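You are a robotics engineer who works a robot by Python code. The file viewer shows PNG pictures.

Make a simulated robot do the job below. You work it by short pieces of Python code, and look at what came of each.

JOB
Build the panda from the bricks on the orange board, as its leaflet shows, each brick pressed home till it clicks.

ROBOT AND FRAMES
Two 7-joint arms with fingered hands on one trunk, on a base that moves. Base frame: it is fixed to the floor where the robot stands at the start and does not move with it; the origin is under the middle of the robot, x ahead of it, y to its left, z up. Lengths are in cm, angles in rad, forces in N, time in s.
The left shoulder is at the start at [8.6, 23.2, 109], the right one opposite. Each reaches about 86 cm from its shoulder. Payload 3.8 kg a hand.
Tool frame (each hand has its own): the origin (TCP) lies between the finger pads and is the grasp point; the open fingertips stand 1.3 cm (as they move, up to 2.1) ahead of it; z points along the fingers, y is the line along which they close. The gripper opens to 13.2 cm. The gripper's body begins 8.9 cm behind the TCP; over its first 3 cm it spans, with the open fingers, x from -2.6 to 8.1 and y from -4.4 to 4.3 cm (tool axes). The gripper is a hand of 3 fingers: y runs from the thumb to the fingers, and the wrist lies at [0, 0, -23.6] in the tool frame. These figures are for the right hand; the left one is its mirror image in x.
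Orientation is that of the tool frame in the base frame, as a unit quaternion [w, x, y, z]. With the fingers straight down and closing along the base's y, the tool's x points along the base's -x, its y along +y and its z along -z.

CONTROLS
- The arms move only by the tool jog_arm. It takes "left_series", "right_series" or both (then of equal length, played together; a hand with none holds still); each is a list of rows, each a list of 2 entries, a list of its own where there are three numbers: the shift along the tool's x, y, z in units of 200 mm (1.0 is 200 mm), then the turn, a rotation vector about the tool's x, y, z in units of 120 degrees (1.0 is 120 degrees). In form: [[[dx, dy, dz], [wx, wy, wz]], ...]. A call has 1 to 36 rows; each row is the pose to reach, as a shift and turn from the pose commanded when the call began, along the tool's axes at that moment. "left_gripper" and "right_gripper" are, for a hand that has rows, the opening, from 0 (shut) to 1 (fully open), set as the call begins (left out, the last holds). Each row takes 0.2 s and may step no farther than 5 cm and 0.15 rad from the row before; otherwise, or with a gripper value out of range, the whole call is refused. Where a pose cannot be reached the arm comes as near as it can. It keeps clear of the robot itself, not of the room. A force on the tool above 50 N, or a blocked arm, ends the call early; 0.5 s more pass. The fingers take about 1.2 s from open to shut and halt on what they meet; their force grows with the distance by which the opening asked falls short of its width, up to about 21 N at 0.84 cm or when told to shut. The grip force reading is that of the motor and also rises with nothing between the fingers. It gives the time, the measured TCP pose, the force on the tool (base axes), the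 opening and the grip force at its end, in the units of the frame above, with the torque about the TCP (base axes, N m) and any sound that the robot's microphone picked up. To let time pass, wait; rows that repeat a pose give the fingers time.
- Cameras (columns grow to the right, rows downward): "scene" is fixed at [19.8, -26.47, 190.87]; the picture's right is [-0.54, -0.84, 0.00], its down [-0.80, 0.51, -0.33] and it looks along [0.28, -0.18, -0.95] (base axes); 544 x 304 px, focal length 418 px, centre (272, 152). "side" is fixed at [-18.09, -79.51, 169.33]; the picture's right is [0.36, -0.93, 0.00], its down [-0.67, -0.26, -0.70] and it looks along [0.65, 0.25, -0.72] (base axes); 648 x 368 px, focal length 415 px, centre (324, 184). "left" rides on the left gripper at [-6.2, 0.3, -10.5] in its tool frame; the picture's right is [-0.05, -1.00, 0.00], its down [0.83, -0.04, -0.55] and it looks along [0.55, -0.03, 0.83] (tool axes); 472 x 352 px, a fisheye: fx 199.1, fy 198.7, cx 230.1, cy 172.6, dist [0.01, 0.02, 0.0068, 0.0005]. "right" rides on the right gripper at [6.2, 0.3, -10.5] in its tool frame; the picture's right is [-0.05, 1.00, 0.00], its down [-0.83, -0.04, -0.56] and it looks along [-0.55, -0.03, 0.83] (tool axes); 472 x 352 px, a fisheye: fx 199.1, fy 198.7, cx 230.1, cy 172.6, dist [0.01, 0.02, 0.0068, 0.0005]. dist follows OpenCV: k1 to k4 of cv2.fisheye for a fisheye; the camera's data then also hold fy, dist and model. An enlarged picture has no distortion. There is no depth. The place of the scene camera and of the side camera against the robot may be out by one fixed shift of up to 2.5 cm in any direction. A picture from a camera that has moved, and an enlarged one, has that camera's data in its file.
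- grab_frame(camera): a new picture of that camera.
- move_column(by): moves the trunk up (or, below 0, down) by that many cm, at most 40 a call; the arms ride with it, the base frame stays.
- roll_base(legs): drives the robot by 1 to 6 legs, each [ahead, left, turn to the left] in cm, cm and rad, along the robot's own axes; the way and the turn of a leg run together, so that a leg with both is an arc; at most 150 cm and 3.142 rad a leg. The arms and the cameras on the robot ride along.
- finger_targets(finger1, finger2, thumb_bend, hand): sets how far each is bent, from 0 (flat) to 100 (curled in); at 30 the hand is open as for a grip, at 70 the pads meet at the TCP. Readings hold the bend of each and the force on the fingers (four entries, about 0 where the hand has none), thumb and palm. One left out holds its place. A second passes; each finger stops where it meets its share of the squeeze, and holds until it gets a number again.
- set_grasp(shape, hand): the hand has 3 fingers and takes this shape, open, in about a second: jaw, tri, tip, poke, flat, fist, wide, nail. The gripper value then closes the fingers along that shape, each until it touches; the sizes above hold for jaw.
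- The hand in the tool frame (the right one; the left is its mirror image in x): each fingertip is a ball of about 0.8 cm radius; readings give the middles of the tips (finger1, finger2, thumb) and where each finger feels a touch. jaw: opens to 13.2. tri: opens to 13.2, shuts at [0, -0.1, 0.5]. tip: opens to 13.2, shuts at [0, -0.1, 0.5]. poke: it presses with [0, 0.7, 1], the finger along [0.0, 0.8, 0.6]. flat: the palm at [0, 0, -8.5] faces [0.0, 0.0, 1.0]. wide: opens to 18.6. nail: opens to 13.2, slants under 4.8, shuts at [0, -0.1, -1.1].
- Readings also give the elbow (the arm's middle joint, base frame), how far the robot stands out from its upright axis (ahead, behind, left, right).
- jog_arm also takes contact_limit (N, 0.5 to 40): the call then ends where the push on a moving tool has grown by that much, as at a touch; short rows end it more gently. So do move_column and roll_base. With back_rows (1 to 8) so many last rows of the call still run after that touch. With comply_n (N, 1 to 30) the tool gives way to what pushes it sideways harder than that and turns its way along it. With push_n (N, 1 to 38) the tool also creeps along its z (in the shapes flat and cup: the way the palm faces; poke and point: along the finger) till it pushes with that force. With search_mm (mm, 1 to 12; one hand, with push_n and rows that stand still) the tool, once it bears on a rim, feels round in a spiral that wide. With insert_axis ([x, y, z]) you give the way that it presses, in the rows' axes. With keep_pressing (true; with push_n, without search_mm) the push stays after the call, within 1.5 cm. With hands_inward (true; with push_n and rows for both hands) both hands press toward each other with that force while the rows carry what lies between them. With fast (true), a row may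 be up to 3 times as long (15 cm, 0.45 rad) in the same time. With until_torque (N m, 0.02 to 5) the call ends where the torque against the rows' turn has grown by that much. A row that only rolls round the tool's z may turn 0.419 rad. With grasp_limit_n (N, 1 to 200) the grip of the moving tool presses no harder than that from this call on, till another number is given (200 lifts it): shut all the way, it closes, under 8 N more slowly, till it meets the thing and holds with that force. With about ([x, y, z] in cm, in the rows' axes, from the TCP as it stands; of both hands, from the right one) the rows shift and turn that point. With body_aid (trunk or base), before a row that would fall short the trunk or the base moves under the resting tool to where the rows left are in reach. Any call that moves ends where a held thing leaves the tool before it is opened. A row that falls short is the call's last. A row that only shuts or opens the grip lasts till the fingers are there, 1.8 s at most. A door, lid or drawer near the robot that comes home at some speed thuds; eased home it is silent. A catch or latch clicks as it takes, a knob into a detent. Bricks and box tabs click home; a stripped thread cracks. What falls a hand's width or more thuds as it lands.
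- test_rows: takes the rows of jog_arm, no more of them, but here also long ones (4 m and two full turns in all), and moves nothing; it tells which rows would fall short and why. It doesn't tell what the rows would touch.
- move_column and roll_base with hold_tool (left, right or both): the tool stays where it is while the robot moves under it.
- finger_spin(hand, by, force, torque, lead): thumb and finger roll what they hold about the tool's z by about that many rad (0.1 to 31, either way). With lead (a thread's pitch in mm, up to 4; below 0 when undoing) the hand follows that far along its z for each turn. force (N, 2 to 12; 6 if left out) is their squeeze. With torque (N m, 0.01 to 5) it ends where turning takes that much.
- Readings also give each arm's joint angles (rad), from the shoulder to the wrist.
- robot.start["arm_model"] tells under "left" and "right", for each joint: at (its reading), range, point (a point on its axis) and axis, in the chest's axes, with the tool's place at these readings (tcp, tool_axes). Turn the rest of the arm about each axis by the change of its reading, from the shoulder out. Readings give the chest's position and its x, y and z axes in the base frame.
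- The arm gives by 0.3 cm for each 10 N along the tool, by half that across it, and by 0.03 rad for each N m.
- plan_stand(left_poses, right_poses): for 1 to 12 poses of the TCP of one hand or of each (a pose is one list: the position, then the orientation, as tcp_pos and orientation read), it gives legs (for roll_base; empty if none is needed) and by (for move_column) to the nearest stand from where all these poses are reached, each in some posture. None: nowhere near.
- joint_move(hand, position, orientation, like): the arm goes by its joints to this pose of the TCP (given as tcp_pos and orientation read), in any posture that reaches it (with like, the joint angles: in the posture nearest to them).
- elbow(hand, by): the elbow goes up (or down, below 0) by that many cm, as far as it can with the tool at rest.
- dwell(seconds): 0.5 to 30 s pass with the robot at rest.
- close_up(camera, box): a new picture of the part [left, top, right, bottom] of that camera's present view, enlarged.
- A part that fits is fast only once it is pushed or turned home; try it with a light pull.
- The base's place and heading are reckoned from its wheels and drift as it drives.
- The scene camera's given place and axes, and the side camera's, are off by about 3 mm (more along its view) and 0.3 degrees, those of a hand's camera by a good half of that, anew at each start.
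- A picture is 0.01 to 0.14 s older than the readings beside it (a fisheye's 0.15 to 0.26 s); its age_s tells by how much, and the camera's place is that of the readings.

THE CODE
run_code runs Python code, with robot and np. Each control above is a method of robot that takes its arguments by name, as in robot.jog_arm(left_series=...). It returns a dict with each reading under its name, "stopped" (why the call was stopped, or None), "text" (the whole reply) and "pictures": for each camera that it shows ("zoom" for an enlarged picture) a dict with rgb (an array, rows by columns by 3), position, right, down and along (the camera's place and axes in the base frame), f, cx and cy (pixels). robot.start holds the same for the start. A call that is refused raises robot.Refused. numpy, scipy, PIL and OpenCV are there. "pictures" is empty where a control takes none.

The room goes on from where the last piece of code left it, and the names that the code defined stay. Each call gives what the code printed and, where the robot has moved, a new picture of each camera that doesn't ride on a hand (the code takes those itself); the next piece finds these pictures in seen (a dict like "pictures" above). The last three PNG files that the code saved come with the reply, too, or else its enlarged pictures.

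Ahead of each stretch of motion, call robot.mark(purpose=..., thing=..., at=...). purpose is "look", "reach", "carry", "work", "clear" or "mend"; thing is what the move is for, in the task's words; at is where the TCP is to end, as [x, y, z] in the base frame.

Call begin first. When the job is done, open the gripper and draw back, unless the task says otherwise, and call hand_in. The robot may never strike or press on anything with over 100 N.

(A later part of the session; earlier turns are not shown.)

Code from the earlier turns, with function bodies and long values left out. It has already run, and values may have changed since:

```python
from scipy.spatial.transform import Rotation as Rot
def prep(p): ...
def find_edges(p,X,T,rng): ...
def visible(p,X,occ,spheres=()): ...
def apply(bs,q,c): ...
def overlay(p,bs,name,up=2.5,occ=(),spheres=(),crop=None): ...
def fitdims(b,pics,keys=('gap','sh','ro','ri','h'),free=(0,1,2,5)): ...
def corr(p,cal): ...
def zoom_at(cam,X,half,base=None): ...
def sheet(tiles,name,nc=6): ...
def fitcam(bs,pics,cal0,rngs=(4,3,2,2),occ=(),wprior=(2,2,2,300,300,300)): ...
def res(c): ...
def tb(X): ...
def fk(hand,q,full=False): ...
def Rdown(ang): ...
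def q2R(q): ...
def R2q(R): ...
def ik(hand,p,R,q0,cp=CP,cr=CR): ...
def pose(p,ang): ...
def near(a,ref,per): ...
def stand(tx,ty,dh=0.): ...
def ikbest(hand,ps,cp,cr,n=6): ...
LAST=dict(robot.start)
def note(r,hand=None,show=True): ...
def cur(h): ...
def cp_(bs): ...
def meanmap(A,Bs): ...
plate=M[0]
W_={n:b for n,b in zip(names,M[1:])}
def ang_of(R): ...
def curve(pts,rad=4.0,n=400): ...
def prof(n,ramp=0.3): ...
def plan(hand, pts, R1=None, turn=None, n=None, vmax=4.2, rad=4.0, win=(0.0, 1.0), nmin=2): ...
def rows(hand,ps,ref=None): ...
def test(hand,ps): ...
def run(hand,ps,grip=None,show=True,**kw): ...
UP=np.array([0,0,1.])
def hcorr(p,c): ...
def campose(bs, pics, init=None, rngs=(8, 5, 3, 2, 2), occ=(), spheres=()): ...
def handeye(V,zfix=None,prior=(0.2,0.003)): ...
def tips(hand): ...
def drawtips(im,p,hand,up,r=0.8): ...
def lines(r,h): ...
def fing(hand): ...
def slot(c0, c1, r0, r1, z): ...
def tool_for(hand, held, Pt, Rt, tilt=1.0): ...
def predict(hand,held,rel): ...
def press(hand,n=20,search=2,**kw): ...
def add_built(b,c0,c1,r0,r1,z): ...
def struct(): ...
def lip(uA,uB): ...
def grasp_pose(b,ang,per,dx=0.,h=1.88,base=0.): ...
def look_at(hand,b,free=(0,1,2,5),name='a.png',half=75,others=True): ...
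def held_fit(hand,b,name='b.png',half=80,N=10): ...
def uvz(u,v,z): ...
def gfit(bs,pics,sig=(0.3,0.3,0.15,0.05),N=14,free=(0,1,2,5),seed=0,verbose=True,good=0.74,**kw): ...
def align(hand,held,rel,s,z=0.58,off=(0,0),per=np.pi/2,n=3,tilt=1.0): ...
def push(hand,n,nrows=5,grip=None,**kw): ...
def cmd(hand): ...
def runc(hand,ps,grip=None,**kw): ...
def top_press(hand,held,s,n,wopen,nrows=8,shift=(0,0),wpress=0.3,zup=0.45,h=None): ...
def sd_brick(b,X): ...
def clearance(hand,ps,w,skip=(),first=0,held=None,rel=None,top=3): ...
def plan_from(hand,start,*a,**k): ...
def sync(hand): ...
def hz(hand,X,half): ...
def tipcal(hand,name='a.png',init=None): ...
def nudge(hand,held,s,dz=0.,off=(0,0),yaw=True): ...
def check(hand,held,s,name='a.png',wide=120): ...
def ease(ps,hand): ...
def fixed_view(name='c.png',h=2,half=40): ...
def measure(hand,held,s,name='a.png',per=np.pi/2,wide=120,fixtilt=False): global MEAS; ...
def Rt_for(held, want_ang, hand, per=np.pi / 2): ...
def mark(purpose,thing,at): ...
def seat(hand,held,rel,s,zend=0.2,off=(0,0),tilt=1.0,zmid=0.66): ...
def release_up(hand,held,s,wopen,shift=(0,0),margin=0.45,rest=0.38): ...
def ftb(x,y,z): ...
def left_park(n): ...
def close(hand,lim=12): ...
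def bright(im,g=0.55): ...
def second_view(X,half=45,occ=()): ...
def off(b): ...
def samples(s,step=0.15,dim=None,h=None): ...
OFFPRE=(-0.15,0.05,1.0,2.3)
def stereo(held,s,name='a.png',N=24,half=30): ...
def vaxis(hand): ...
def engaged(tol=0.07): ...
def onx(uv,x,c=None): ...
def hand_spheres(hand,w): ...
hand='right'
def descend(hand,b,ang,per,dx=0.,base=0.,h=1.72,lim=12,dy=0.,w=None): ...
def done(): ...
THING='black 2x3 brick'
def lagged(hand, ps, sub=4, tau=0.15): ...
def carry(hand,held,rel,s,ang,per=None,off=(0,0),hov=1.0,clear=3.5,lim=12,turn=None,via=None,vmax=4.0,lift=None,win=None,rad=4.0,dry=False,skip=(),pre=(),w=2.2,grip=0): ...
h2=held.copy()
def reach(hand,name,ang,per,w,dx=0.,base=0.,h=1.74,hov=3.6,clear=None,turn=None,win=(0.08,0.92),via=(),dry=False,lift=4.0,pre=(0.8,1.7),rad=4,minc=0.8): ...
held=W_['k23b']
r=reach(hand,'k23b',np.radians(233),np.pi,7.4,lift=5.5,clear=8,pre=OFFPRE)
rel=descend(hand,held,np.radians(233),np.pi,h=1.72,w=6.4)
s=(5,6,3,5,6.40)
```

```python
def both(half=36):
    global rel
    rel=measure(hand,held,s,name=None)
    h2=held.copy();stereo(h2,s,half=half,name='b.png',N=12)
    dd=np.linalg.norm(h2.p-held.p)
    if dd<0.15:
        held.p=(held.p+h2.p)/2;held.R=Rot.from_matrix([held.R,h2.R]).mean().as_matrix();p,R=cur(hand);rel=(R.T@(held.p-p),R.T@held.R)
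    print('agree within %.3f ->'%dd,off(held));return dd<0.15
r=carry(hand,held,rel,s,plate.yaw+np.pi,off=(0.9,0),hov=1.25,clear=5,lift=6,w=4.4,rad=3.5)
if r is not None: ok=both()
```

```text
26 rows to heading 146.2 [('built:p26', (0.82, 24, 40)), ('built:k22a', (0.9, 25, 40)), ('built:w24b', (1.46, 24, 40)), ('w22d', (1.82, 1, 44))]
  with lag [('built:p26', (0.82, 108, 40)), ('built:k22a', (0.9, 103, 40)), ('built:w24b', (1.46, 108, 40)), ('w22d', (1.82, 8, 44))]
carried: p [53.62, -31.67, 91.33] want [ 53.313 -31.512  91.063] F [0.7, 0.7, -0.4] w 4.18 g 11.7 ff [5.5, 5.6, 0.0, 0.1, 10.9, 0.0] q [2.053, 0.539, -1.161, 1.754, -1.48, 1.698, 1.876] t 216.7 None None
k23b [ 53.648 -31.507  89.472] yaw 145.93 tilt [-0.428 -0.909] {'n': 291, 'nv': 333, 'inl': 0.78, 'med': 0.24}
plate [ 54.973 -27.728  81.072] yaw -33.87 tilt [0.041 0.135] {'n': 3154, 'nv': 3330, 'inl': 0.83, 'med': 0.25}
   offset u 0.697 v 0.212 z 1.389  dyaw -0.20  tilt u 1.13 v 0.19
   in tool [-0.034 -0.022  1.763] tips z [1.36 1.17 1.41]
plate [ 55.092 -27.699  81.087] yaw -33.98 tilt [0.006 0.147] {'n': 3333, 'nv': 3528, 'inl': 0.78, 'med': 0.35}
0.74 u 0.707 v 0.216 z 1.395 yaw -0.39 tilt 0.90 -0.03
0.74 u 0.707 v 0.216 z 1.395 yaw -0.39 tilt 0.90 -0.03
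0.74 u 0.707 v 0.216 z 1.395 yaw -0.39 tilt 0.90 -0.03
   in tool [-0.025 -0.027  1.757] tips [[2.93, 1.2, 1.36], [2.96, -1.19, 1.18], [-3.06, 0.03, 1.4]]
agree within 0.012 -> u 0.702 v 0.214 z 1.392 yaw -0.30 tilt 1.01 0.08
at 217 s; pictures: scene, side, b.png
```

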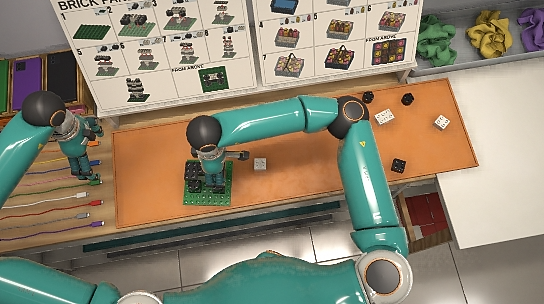

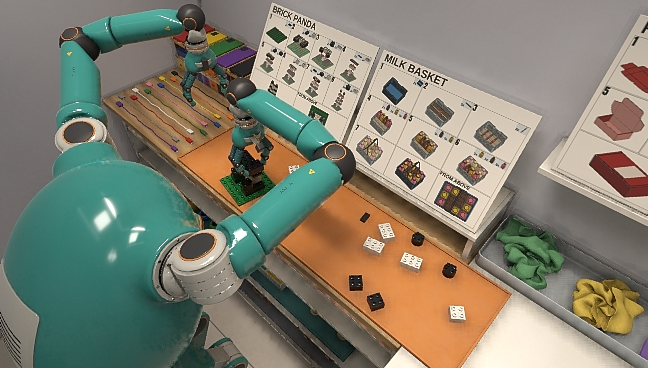

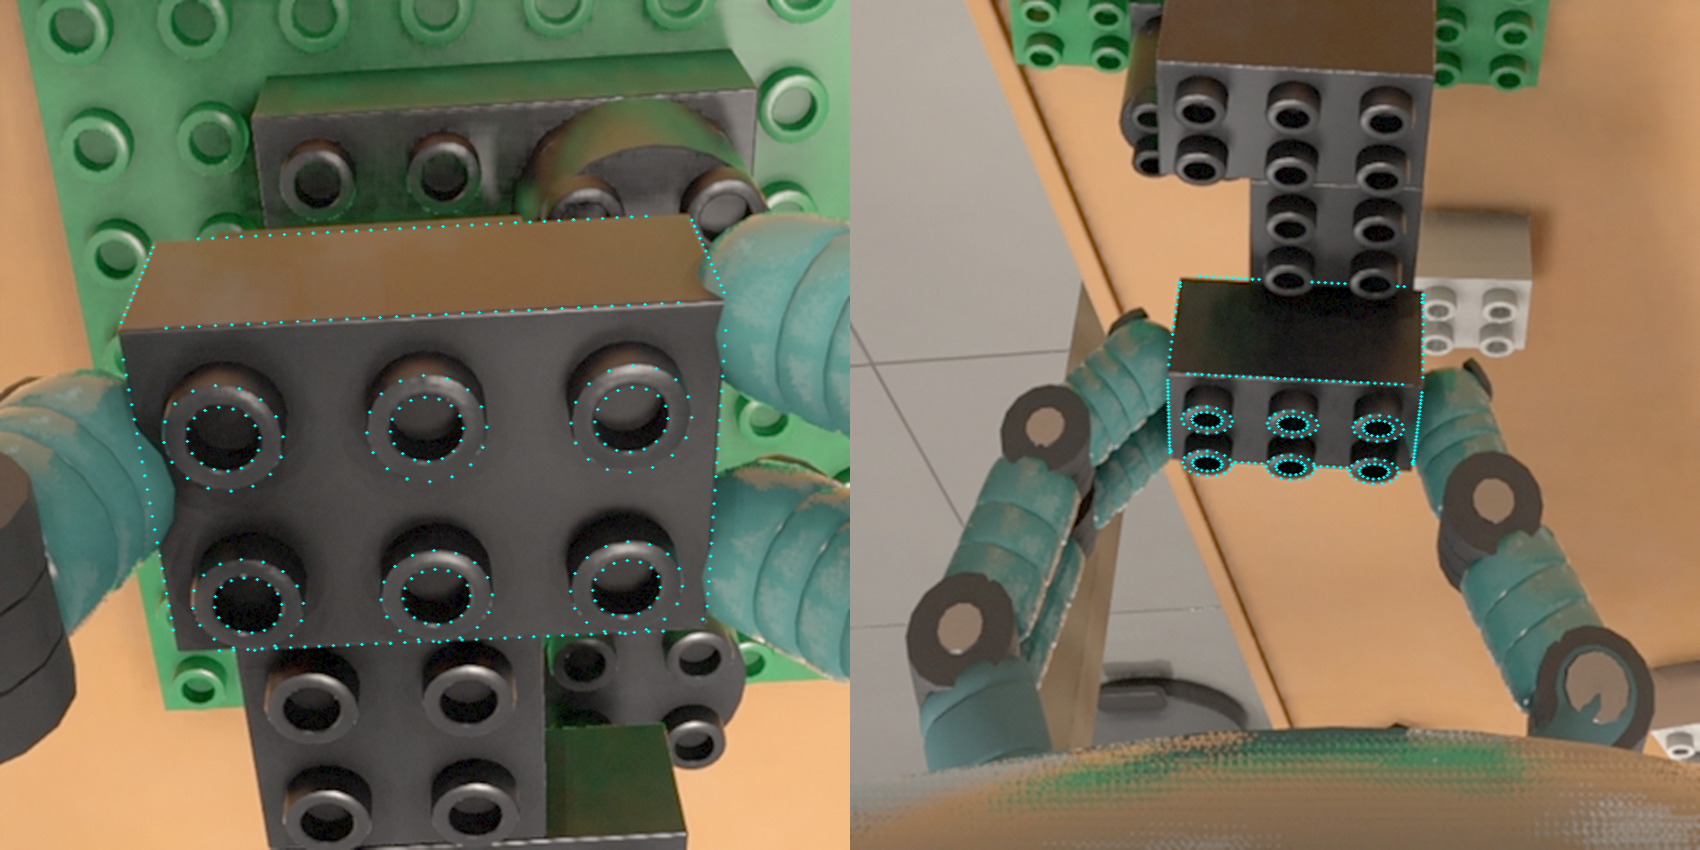

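```python
def seat_press(n=19,offs=(0,0),zmid=0.72):
    global rel
    seat(hand,held,rel,s,off=offs,zmid=zmid)
    rel=measure(hand,held,s)
    if not engaged(): print('NOT engaged');return False
    r=push(hand,n,7,grip=0,grasp_limit_n=21,insert_axis=vaxis(hand))
    held.p=slot(*s)+UP*0.08
    rel=measure(hand,held,s)
    return bool(r.get('heard')) and 'click' in str(r.get('heard')) and abs(MEAS['z'])<0.12
ok=seat_press(offs=(0.02,0));print(ok)
```

```text
seated: F [-0.2, -0.9, 3.6] w 4.2 ff [5.5, 5.6, 0.0, 0.0, 11.5, 0.0] t 218.2 None heard None
k23b [ 53.811 -30.894  88.399] yaw 146.48 tilt [-0.062 -0.59 ] {'n': 297, 'nv': 330, 'inl': 0.82, 'med': 0.25}
plate [ 54.901 -27.708  80.97 ] yaw -33.85 tilt [0.01  0.146] {'n': 3257, 'nv': 3411, 'inl': 0.83, 'med': 0.25}
   offset u 0.069 v 0.079 z 0.420  dyaw 0.33  tilt u 0.65 v 0.35
   in tool [-0.039 -0.021  1.723] tips z [1.32 1.2  1.38]
NOT engaged
False
at 218 s; pictures: scene, side, a.png
```

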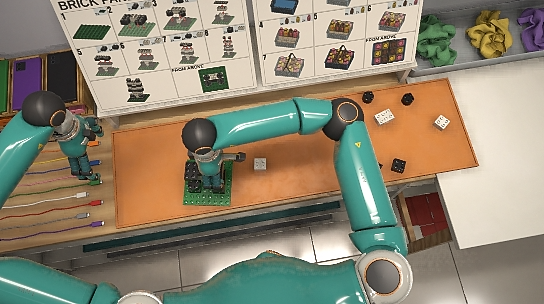

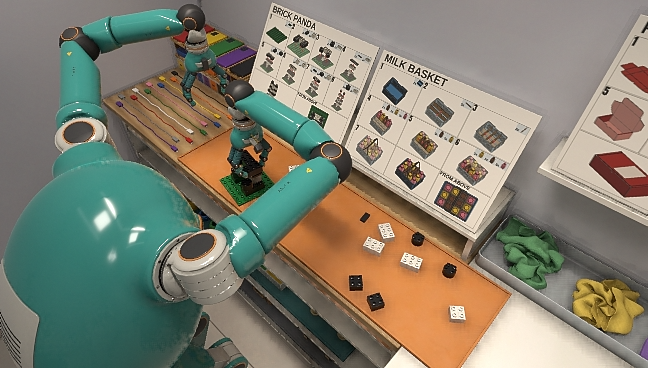

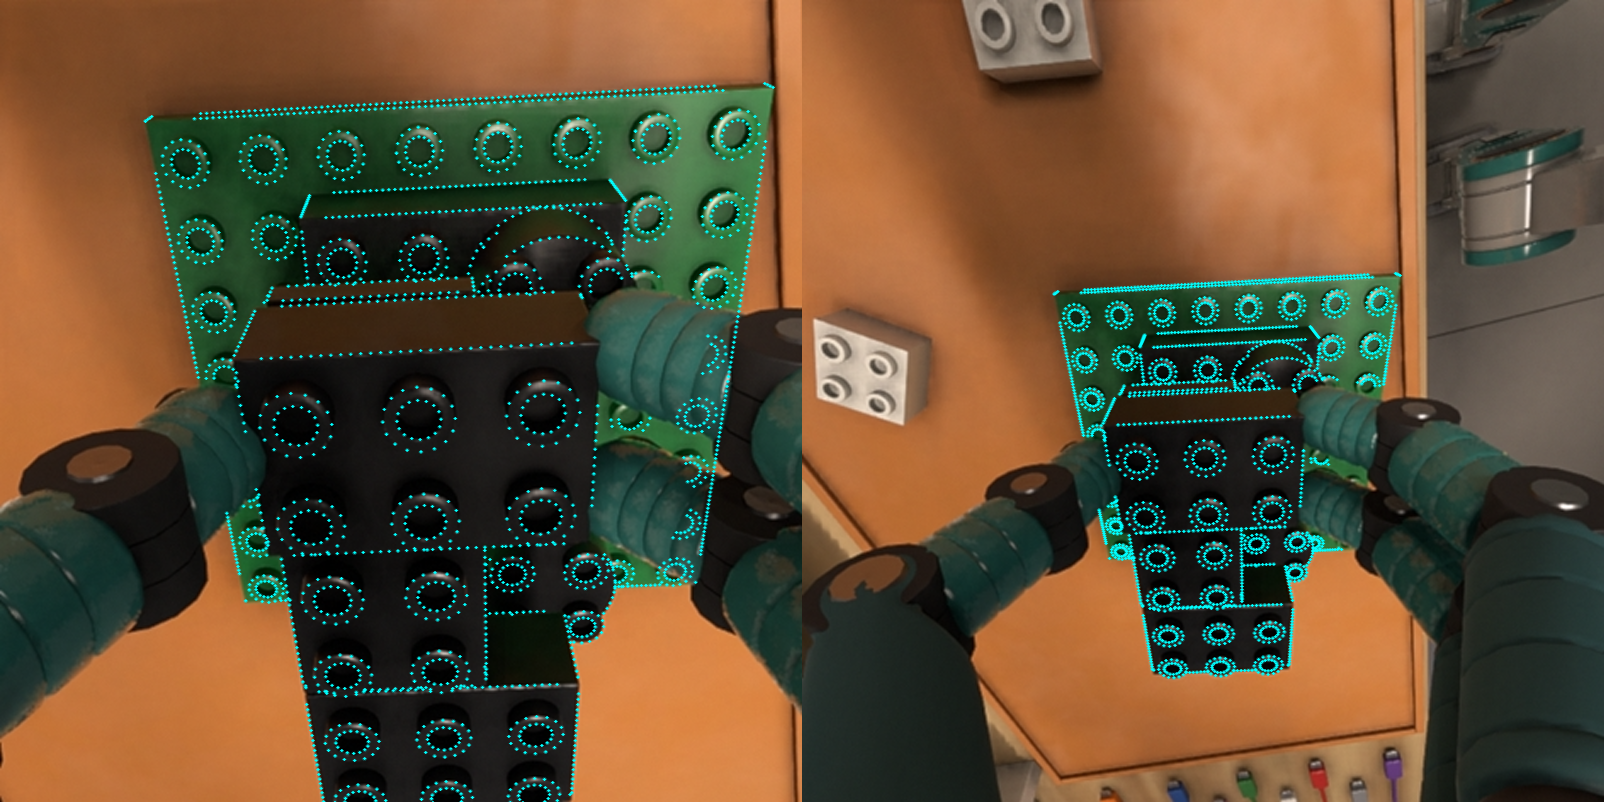

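```python
nudge(hand,held,s,dz=-0.1)
predict(hand,held,rel)
rel=measure(hand,held,s);print(engaged())
```

```text
nudged by [-0.027  0.1   -0.1  ] -0.33 F [0.3, -0.9, 3.2] ff [5.3, 5.7, 0.0, 0.0, 12.0, 0.0] None None
k23b [ 53.805 -30.836  88.483] yaw 146.05 tilt [0.506 0.442] {'n': 290, 'nv': 330, 'inl': 0.8, 'med': 0.25}
plate [ 54.894 -27.776  81.052] yaw -34.21 tilt [0.236 0.582] {'n': 3300, 'nv': 3457, 'inl': 0.82, 'med': 0.26}
   offset u 0.022 v 0.037 z 0.395  dyaw 0.26  tilt u -0.04 v 0.30
   in tool [-0.024 -0.021  1.731] tips z [1.31 1.22 1.39]
True
at 219 s; pictures: scene, side, a.png
```

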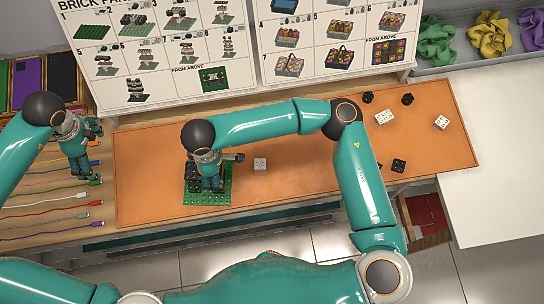

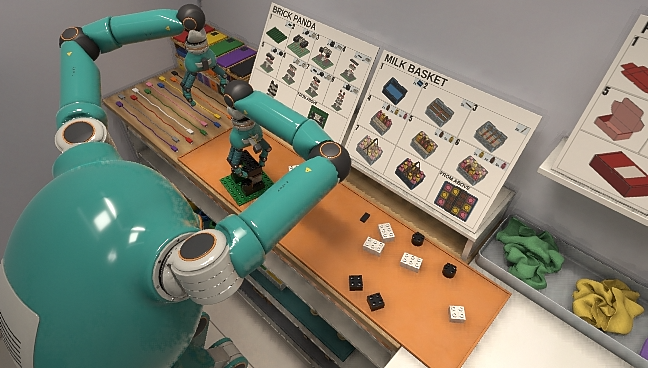

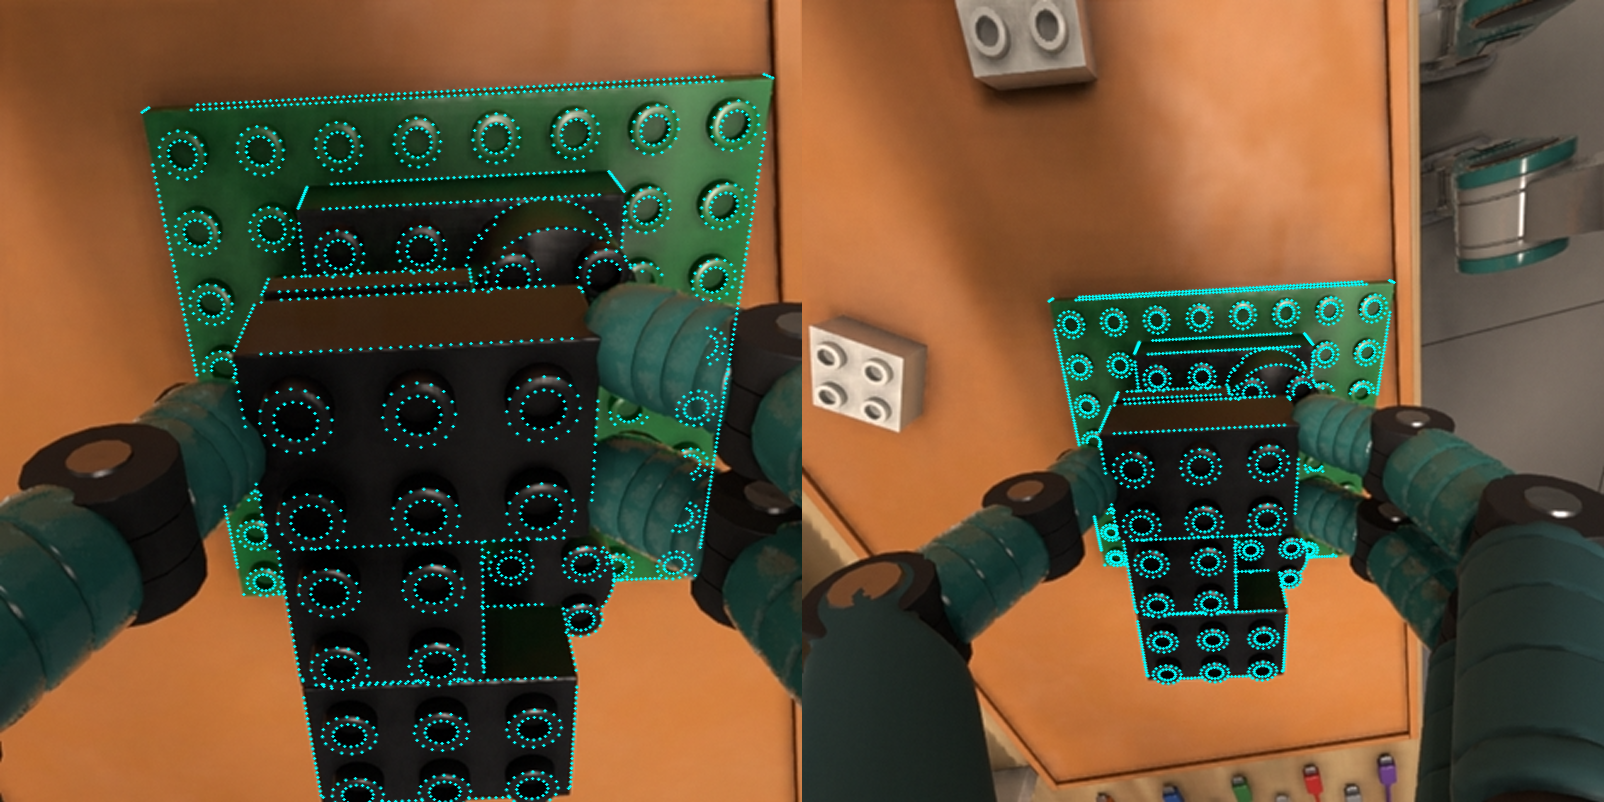

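```python
h2=held.copy();stereo(h2,s,half=36,name='b.png',N=12)
```

```text
plate [ 55.132 -27.66   81.114] yaw -33.94 tilt [0.005 0.165] {'n': 3648, 'nv': 3865, 'inl': 0.8, 'med': 0.34}
0.73 u 0.037 v 0.061 z 0.415 yaw -0.03 tilt -0.19 -0.25
0.73 u 0.037 v 0.061 z 0.415 yaw -0.03 tilt -0.19 -0.25
0.73 u 0.037 v 0.061 z 0.415 yaw -0.03 tilt -0.19 -0.25
   in tool [-0.008 -0.044  1.71 ] tips [[2.95, 1.19, 1.32], [3.0, -1.19, 1.23], [-3.05, 0.01, 1.34]]
at 219 s; pictures: b.png
```

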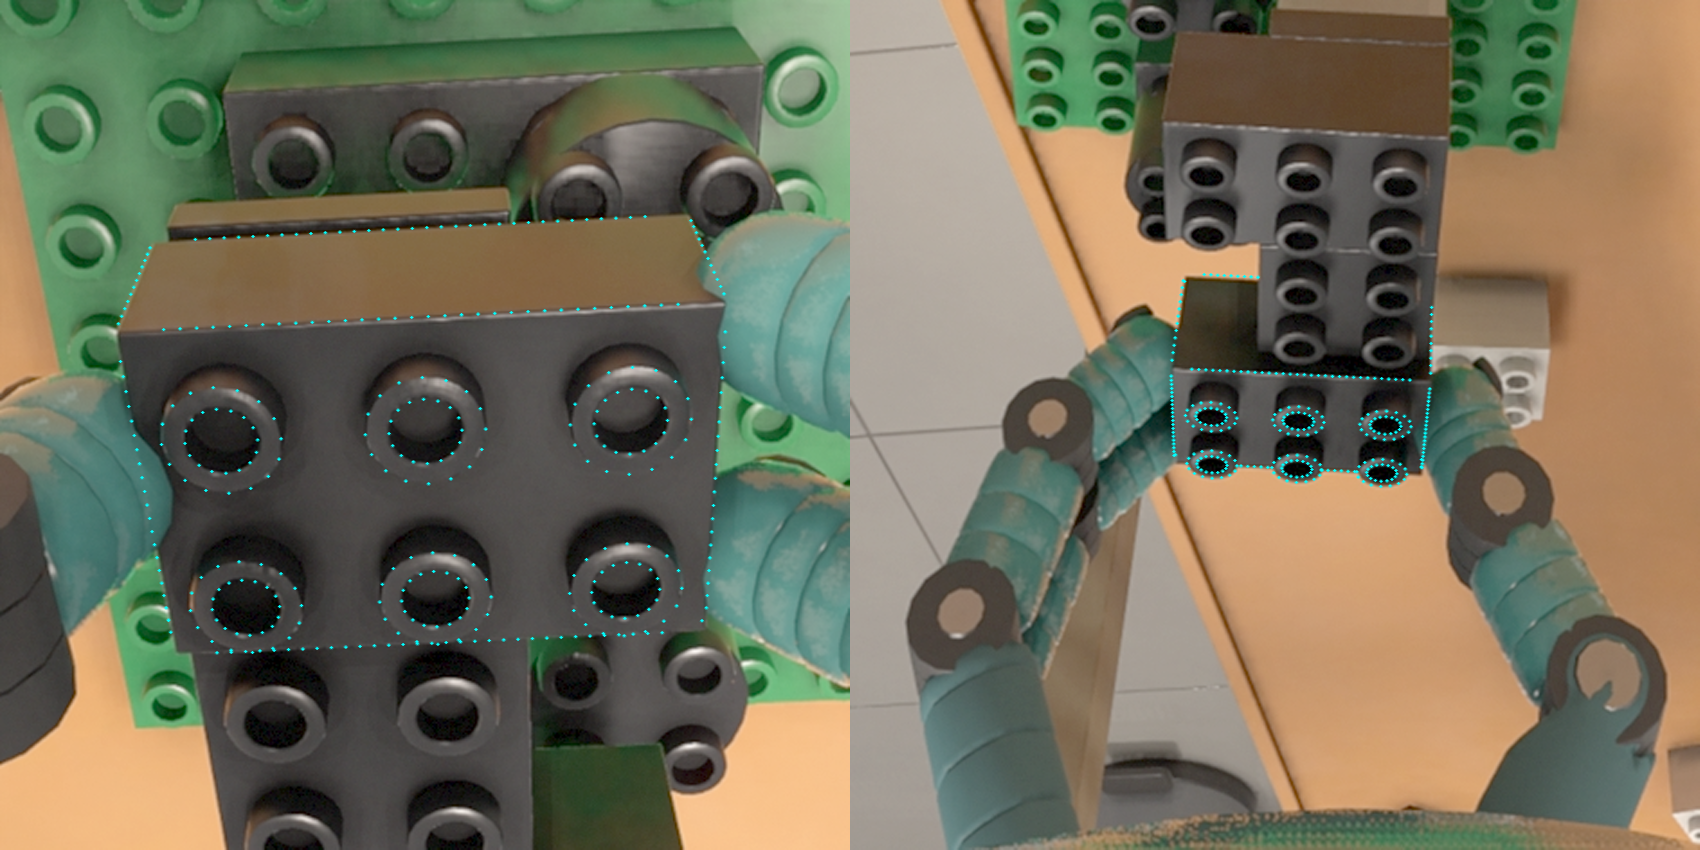

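```python
held.p=h2.p.copy();held.R=h2.R.copy()
nudge(hand,held,s,dz=-0.08,off=(0,-0.01),yaw=False)
predict(hand,held,rel)
rel=measure(hand,held,s);print(engaged())
h2=held.copy();stereo(h2,s,half=36,name='b.png',N=12)
```

```text
nudged by [-0.039  0.066 -0.08 ] 0.0 F [0.8, -0.7, 4.7] ff [5.5, 5.6, 0.0, 0.1, 12.5, 0.0] None None
k23b [ 53.803 -30.825  88.464] yaw 146.26 tilt [0.048 0.342] {'n': 292, 'nv': 331, 'inl': 0.8, 'med': 0.22}
plate [ 54.925 -27.751  81.142] yaw -33.74 tilt [-0.039  0.165] {'n': 3275, 'nv': 3431, 'inl': 0.83, 'med': 0.25}
   offset u -0.005 v -0.010 z 0.313  dyaw -0.01  tilt u -0.20 v -0.03
   in tool [-0.031 -0.023  1.724] tips z [1.32 1.22 1.37]
True
plate [ 55.122 -27.712  81.089] yaw -33.88 tilt [-0.023  0.152] {'n': 3685, 'nv': 3903, 'inl': 0.79, 'med': 0.32}
0.76 u 0.001 v -0.003 z 0.320 yaw -0.19 tilt -0.26 -0.30
0.76 u 0.001 v -0.003 z 0.320 yaw -0.19 tilt -0.26 -0.30
0.76 u 0.001 v -0.003 z 0.320 yaw -0.20 tilt -0.26 -0.30
   in tool [-0.025 -0.03   1.717] tips [[2.94, 1.19, 1.33], [2.98, -1.2, 1.23], [-3.06, 0.03, 1.35]]
at 219 s; pictures: scene, side, a.png, b.png
```

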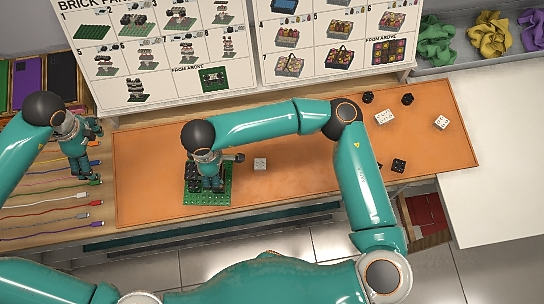

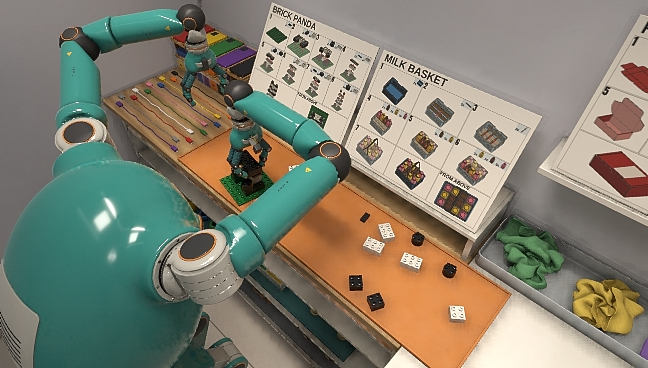

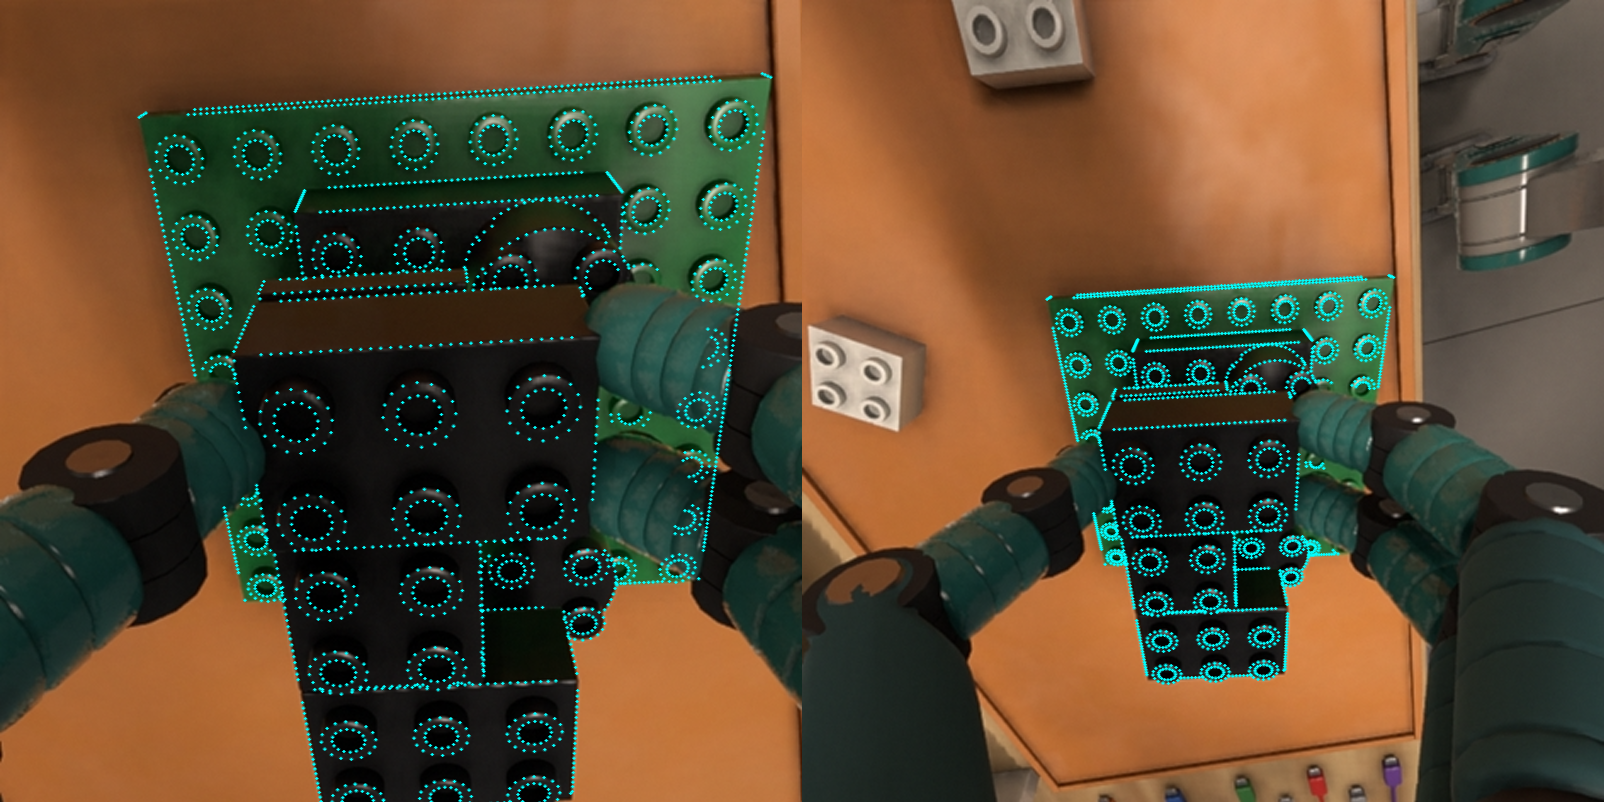

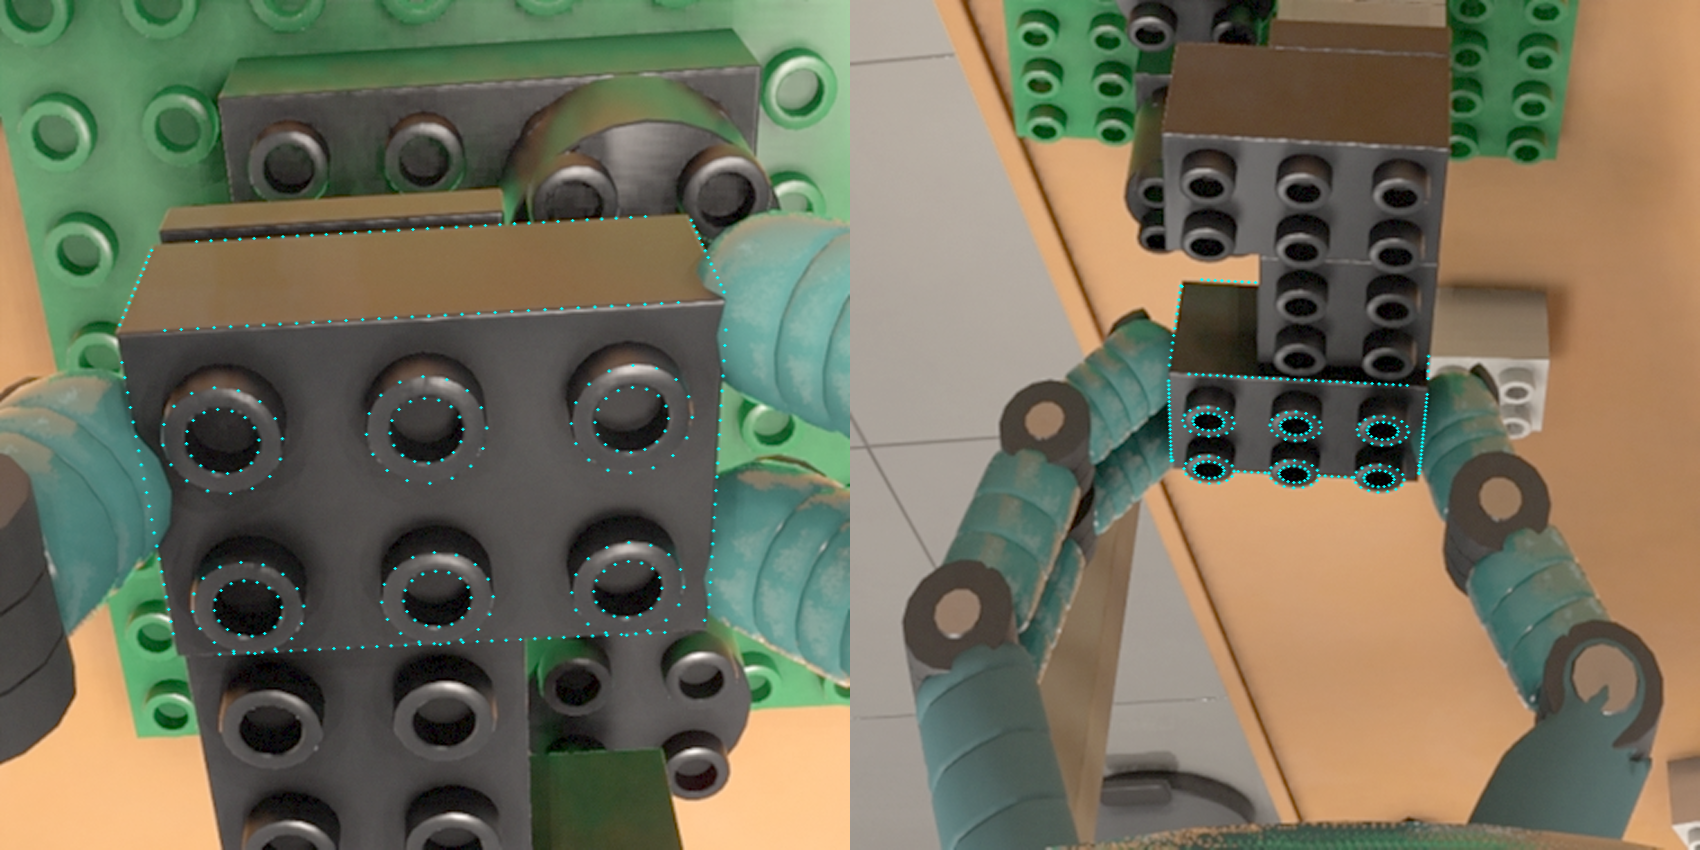

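```python
def press_home(n=19):
    global rel
    r=push(hand,n,7,grip=0,grasp_limit_n=21,insert_axis=vaxis(hand))
    held.p=slot(*s)+UP*0.08
    rel=measure(hand,held,s)
    return 'click' in str(r.get('heard')) and abs(MEAS['z'])<0.12
ok=press_home();print(ok)
```

```text
pushed: moved [ 0.114 -0.096 -0.567] F [-1.2, -2.8, 18.1] mean [-0.72, -2.43, 14.34] T [-0.03, -0.01, 0.04] w 4.23 g 21.3 ff [11.2, 11.7, 0.1, 0.0, 23.2, 0.0] t 220.8 | stopped: None | heard: click
k23b [ 53.979 -30.811  88.044] yaw 146.12 tilt [ 0.034 -0.587] {'n': 300, 'nv': 338, 'inl': 0.78, 'med': 0.25}
plate [ 55.09  -27.733  81.049] yaw -33.83 tilt [0.019 0.054] {'n': 3218, 'nv': 3381, 'inl': 0.83, 'med': 0.26}
   offset u -0.018 v -0.008 z -0.008  dyaw -0.05  tilt u 0.52 v 0.37
   in tool [-0.025 -0.043  1.577] tips z [1.13 1.06 1.11]
True
at 221 s; pictures: scene, side, a.png
```

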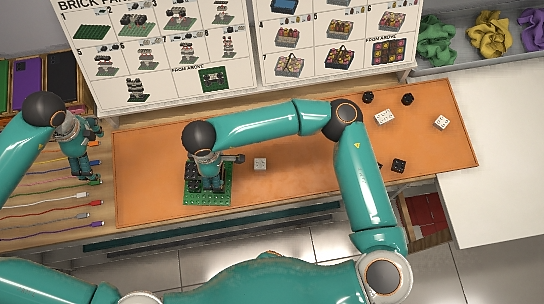

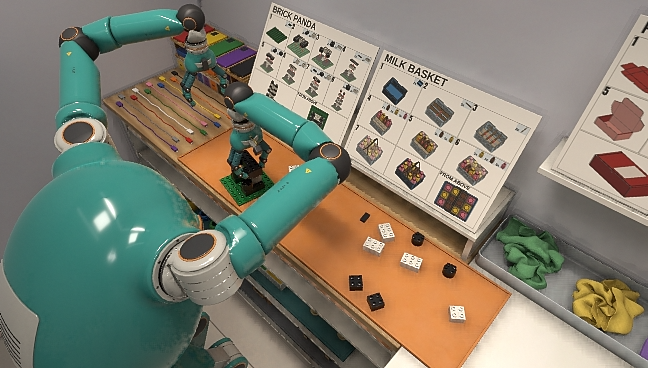

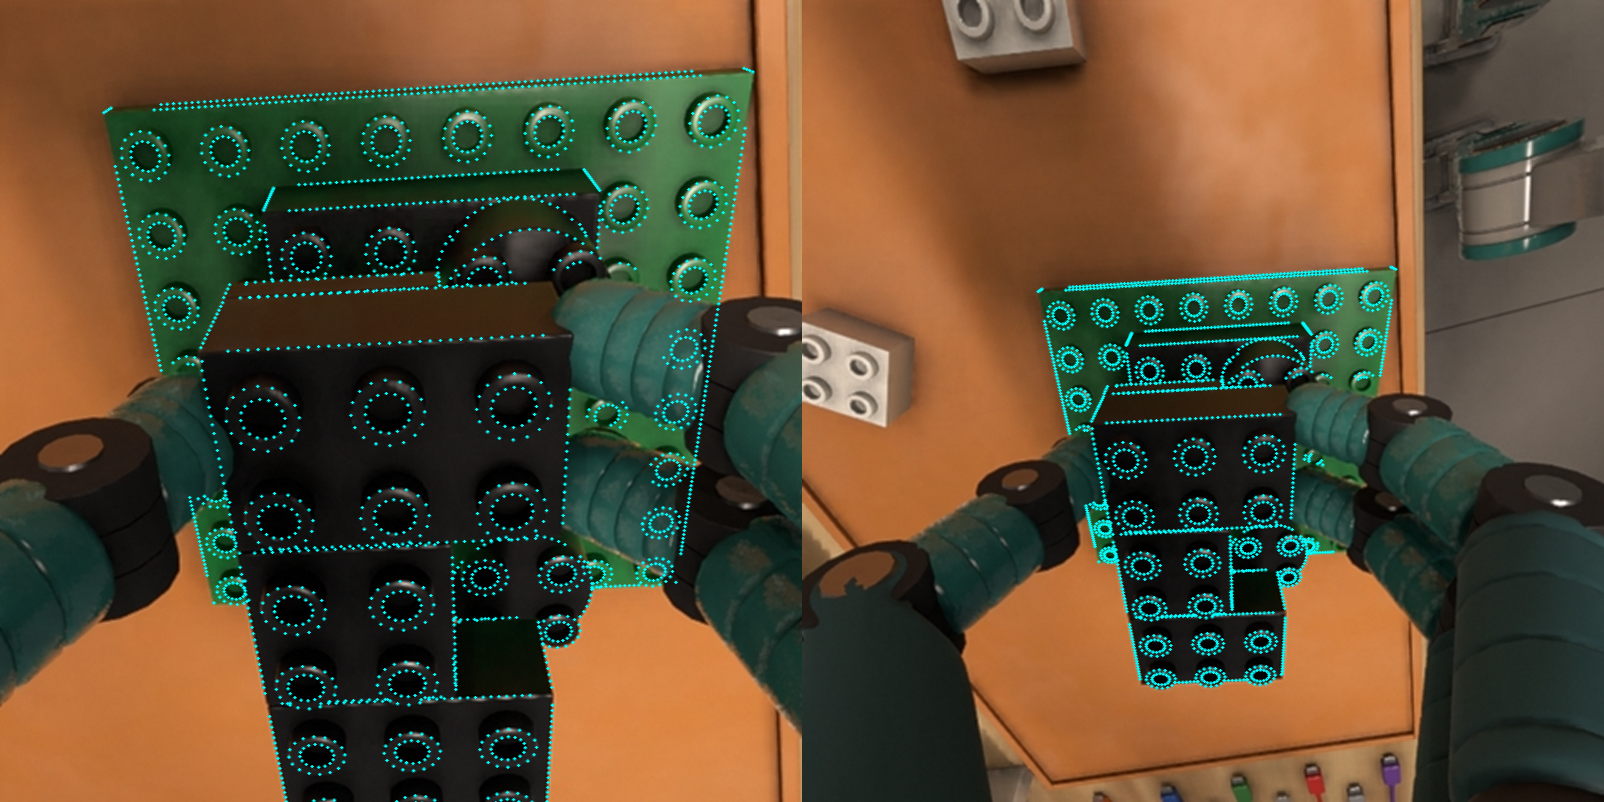

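```python
done()
am=robot.start['arm_model']['right']
print([j['range'] for j in (am['joints'] if 'joints' in am else am)] if not isinstance(am,dict) or 'joints' in am else am.keys())
print('left',cur('left')[0],(cur('left')[0]-plate.p)@plate.R)
THING='white 2x3 brick (snout)'
reach(hand,'w23b',np.radians(262),np.pi,7.0,lift=5.5,clear=8,pre=OFFPRE,dry=True)
reach(hand,'w23a',np.radians(213),np.pi,7.0,lift=5.5,clear=8,pre=OFFPRE,dry=True)
reach(hand,'w23c',np.radians(264),np.pi,7.0,lift=5.5,clear=8,pre=OFFPRE,dry=True)
for sl in ((3,4,3,5,8.32),(1,2,4,5,8.32),(5,6,4,5,12.16)):
    ps=plan(hand,[cur(hand)[0]+UP*8,slot(*sl)+UP*8,slot(*sl)+UP*1.8],Rdown(plate.yaw+2*np.pi),turn=np.pi)
    print(len(ps),test(hand,ps))
```

```text
dict_keys(['at', 'range', 'point', 'axis', 'slides', 'tcp', 'tool_axes'])
left [69.85 -8.64 98.64] [ 1.631 24.078 17.61 ]
26 rows, heading -98.2; every row is in reach
 way [('built:k23b', (1.47, 18, 9)), ('built:k22a', (2.02, 18, 0)), ('w23b', (2.52, 107, 9))]  at grasp [('w23c', (1.32, 0, 21)), ('w23a', (2.45, 0, 18)), ('shelf', (4.39, 0, 33))]
21 rows, heading -147.4; every row is in reach
 way [('leaflet', (1.16, 95, 33)), ('built:k23b', (1.52, 18, 9)), ('shelf', (1.61, 88, 6))]  at grasp [('w23b', (-0.32, 0, 9)), ('leaflet', (0.22, 0, 33)), ('shelf', (0.5, 0, 33))]
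27 rows, heading -95.8; every row is in reach
 way [('built:k23b', (1.48, 18, 9)), ('built:k22a', (2.02, 18, 0)), ('w23c', (2.52, 112, 9))]  at grasp [('r3', (1.11, 0, 21)), ('w23b', (1.86, 0, 3)), ('shelf', (1.95, 0, 33))]
26 right hand would fall short: row 26 (row 26: joint 1, 7 at its end (1 is at the shoulder); short by 0.2 cm and 1.292 rad; another posture of the arm reaches the last pose; with body_aid the robot looks for a place from which the rows are in reach)
right fingertips at the last pose, as now bent (base frame): [[58.6, -28.8, 90.4], [57.3, -30.8, 90.4], [53.2, -26.6, 90.5]]
26 right hand would fall short: row 26 (row 26: joint 1, 7 at its end (1 is at the shoulder); short by 0.2 cm and 1.204 rad; another posture of the arm reaches the last pose; with body_aid the robot looks for a place from which the rows are in reach)
right fingertips at the last pose, as now bent (base frame): [[61.1, -26.6, 90.3], [59.8, -28.6, 90.3], [55.6, -24.4, 90.5]]
26 right hand would fall short: row 26 (row 26: joint 1, 7 at its end (1 is at the shoulder); short by 0.2 cm and 1.361 rad; another posture of the arm reaches the last pose; with body_aid the robot looks for a place from which the rows are in reach)
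right fingertips at the last pose, as now bent (base frame): [[57.5, -31.9, 94.2], [56.2, -33.9, 94.2], [52.1, -29.7, 94.3]]
at 221 s; pictures: scene, side
```

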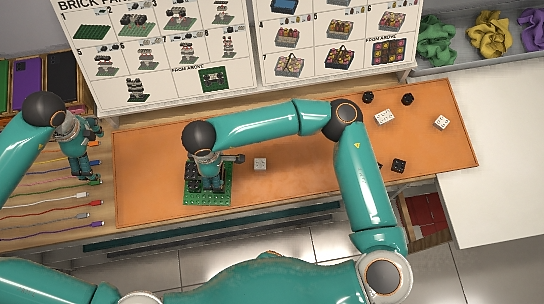

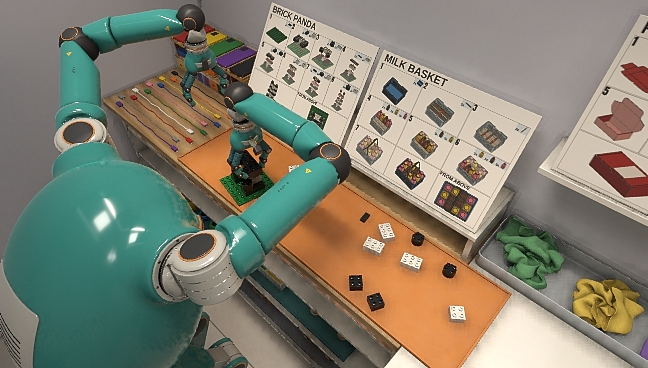

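```python
print(am['range']); print(LAST['right_joint angles'])
for sl in ((3,4,3,5,8.32),(1,2,4,5,8.32),(5,6,4,5,12.16)):
    ps=plan(hand,[cur(hand)[0]+UP*8,slot(*sl)+UP*8,slot(*sl)+UP*1.8],Rdown(plate.yaw+2*np.pi-0.04),turn=np.pi)
    print(len(ps),test(hand,ps))
```

```text
[[-1.15192, 2.96706], [-0.40143, 2.56563], [-2.56563, 2.56563], [0.03491, 2.51327], [-2.86234, 2.86234], [-2.00713, 2.00713], [-3.00197, 3.00197]]
[2.044, 0.497, -1.192, 1.723, -1.508, 1.691, 1.878]
26 every row is in reach
right fingertips at the last pose, as now bent (base frame): [[58.6, -28.9, 90.4], [57.2, -30.9, 90.4], [53.2, -26.5, 90.5]]
26 every row is in reach
right fingertips at the last pose, as now bent (base frame): [[61.1, -26.7, 90.3], [59.7, -28.7, 90.3], [55.7, -24.3, 90.5]]
26 every row is in reach
right fingertips at the last pose, as now bent (base frame): [[57.5, -32.0, 94.2], [56.1, -34.0, 94.2], [52.1, -29.6, 94.3]]
at 221 s; pictures: scene, side
```

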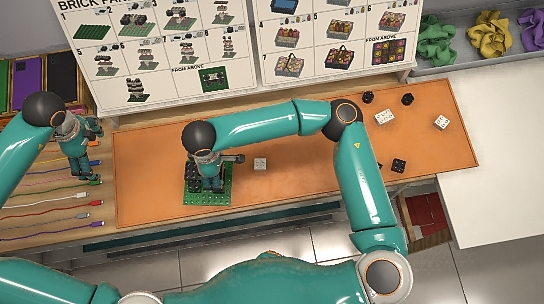

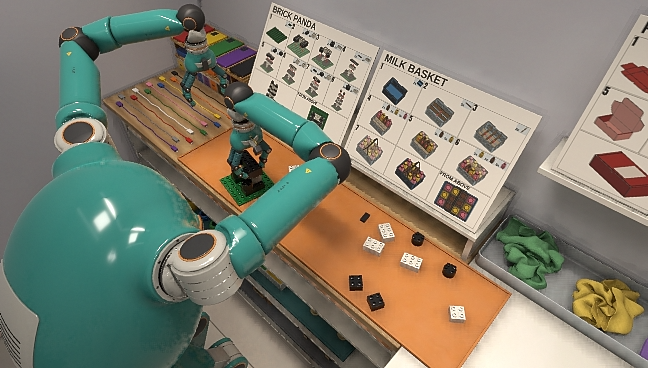

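```python
held=W_['w23b']
r=reach(hand,'w23b',np.radians(262),np.pi,7.0,lift=5.5,clear=8,pre=OFFPRE,win=(0.05,0.95))
if r is not None: o=look_at(hand,held)
```

```text
25 rows, heading -98.2; every row is in reach
 way [('built:k23b', (1.48, 18, 9)), ('built:k22a', (2.02, 18, 0)), ('w23b', (2.52, 104, 9))]  at grasp [('w23c', (1.32, 0, 21)), ('w23a', (2.45, 0, 18)), ('shelf', (4.39, 0, 33))]
reached: p [45.61, -69.8, 85.99] want [ 45.892 -69.522  86.34 ] w 6.88 q [1.557, 1.508, -1.002, 1.915, -1.485, 1.559, -1.018] t 225.9 None None
w23b [ 46.011 -69.439  80.985] yaw -98.27 tilt [0. 0.] {'n': 320, 'nv': 356, 'inl': 0.81, 'med': 0.2}
   moved from map [ 0.112  0.033 -0.015] -0.08
at 226 s; pictures: scene, side, a.png
```

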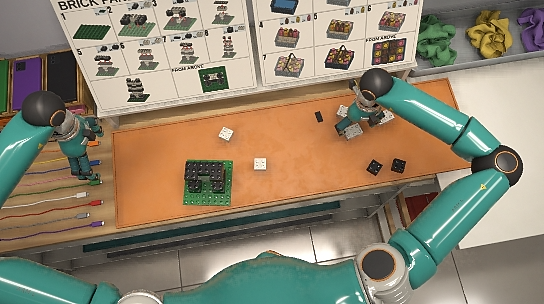

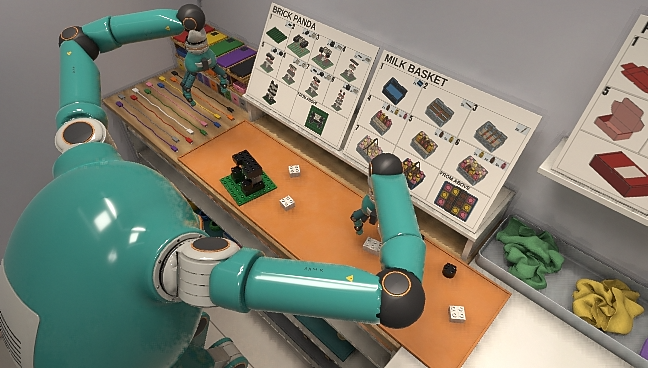

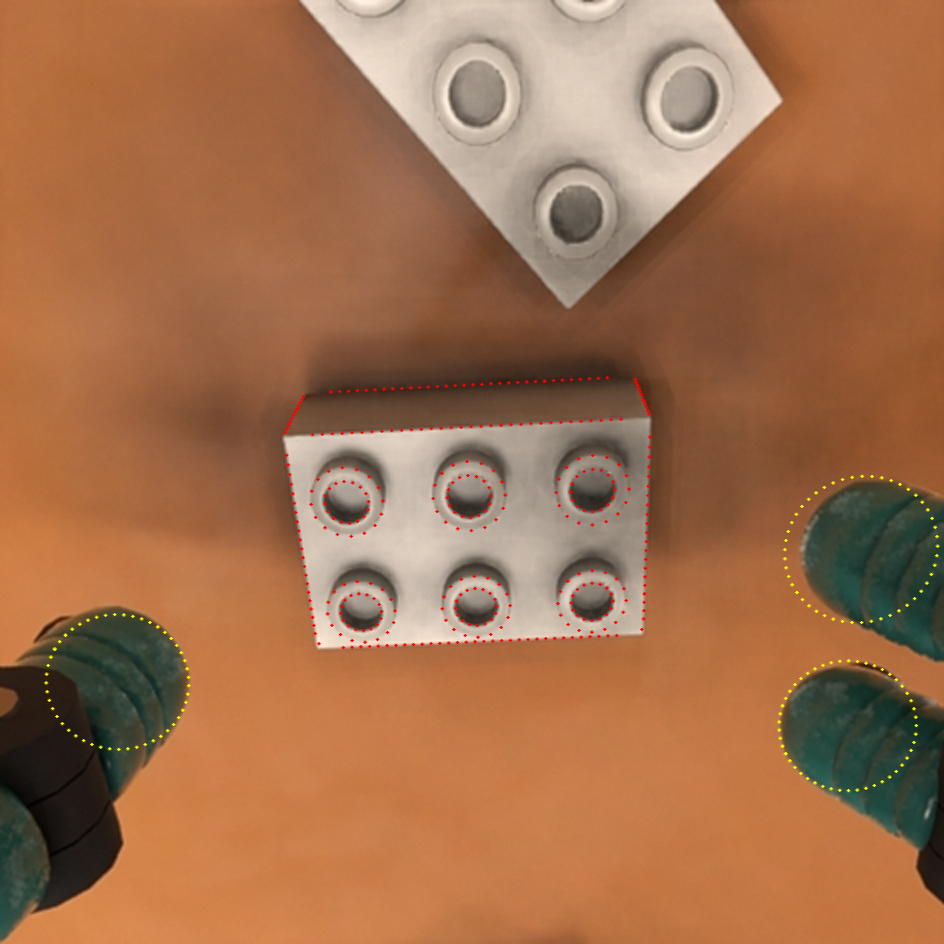

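```python
rel=descend(hand,held,np.radians(262),np.pi,h=1.72,w=6.3)
print(rel is not None)
s=(3,4,3,5,8.32)
if rel is not None: carry(hand,held,rel,s,ang_of(cur(hand)[1])+np.radians(64),hov=1.2,clear=4.2,lift=8,w=4.4,rad=3.5,dry=True)
```

```text
down: p [46.2, -69.54, 82.78] want [ 46.004 -69.489  82.705] F [-0.5, -1.4, 0.5] w 6.22 None None
closed: p [46.2, -69.56, 82.77] F [0.1, 0.7, -0.3] w 4.41 g 12.4 ff [2.9, 3.4, 0.0, 0.0, 6.1, 0.0] t 228.5 None None
w23b [ 46.042 -69.509  81.055] yaw -98.46 tilt [ 0.069 -0.129] {'n': 310, 'nv': 342, 'inl': 0.78, 'med': 0.25}
   in tool [-0.01   0.009  1.738] tips in brick [[3.04, 1.29, 1.25], [3.05, -1.14, 1.23], [-3.11, 0.01, 1.32]]
True
19 rows to heading -33.5 [('built:k22a', (0.77, 17, 46)), ('built:k23a', (0.84, 18, 54)), ('built:k23b', (0.84, 18, 40)), ('w23a', (1.18, 1, 54))]
  with lag [('built:k22a', (0.77, 81, 46)), ('built:k23a', (0.84, 87, 54)), ('built:k23b', (0.84, 87, 50)), ('w23a', (1.18, 8, 54))]
at 228 s; pictures: scene, side, b.png
```

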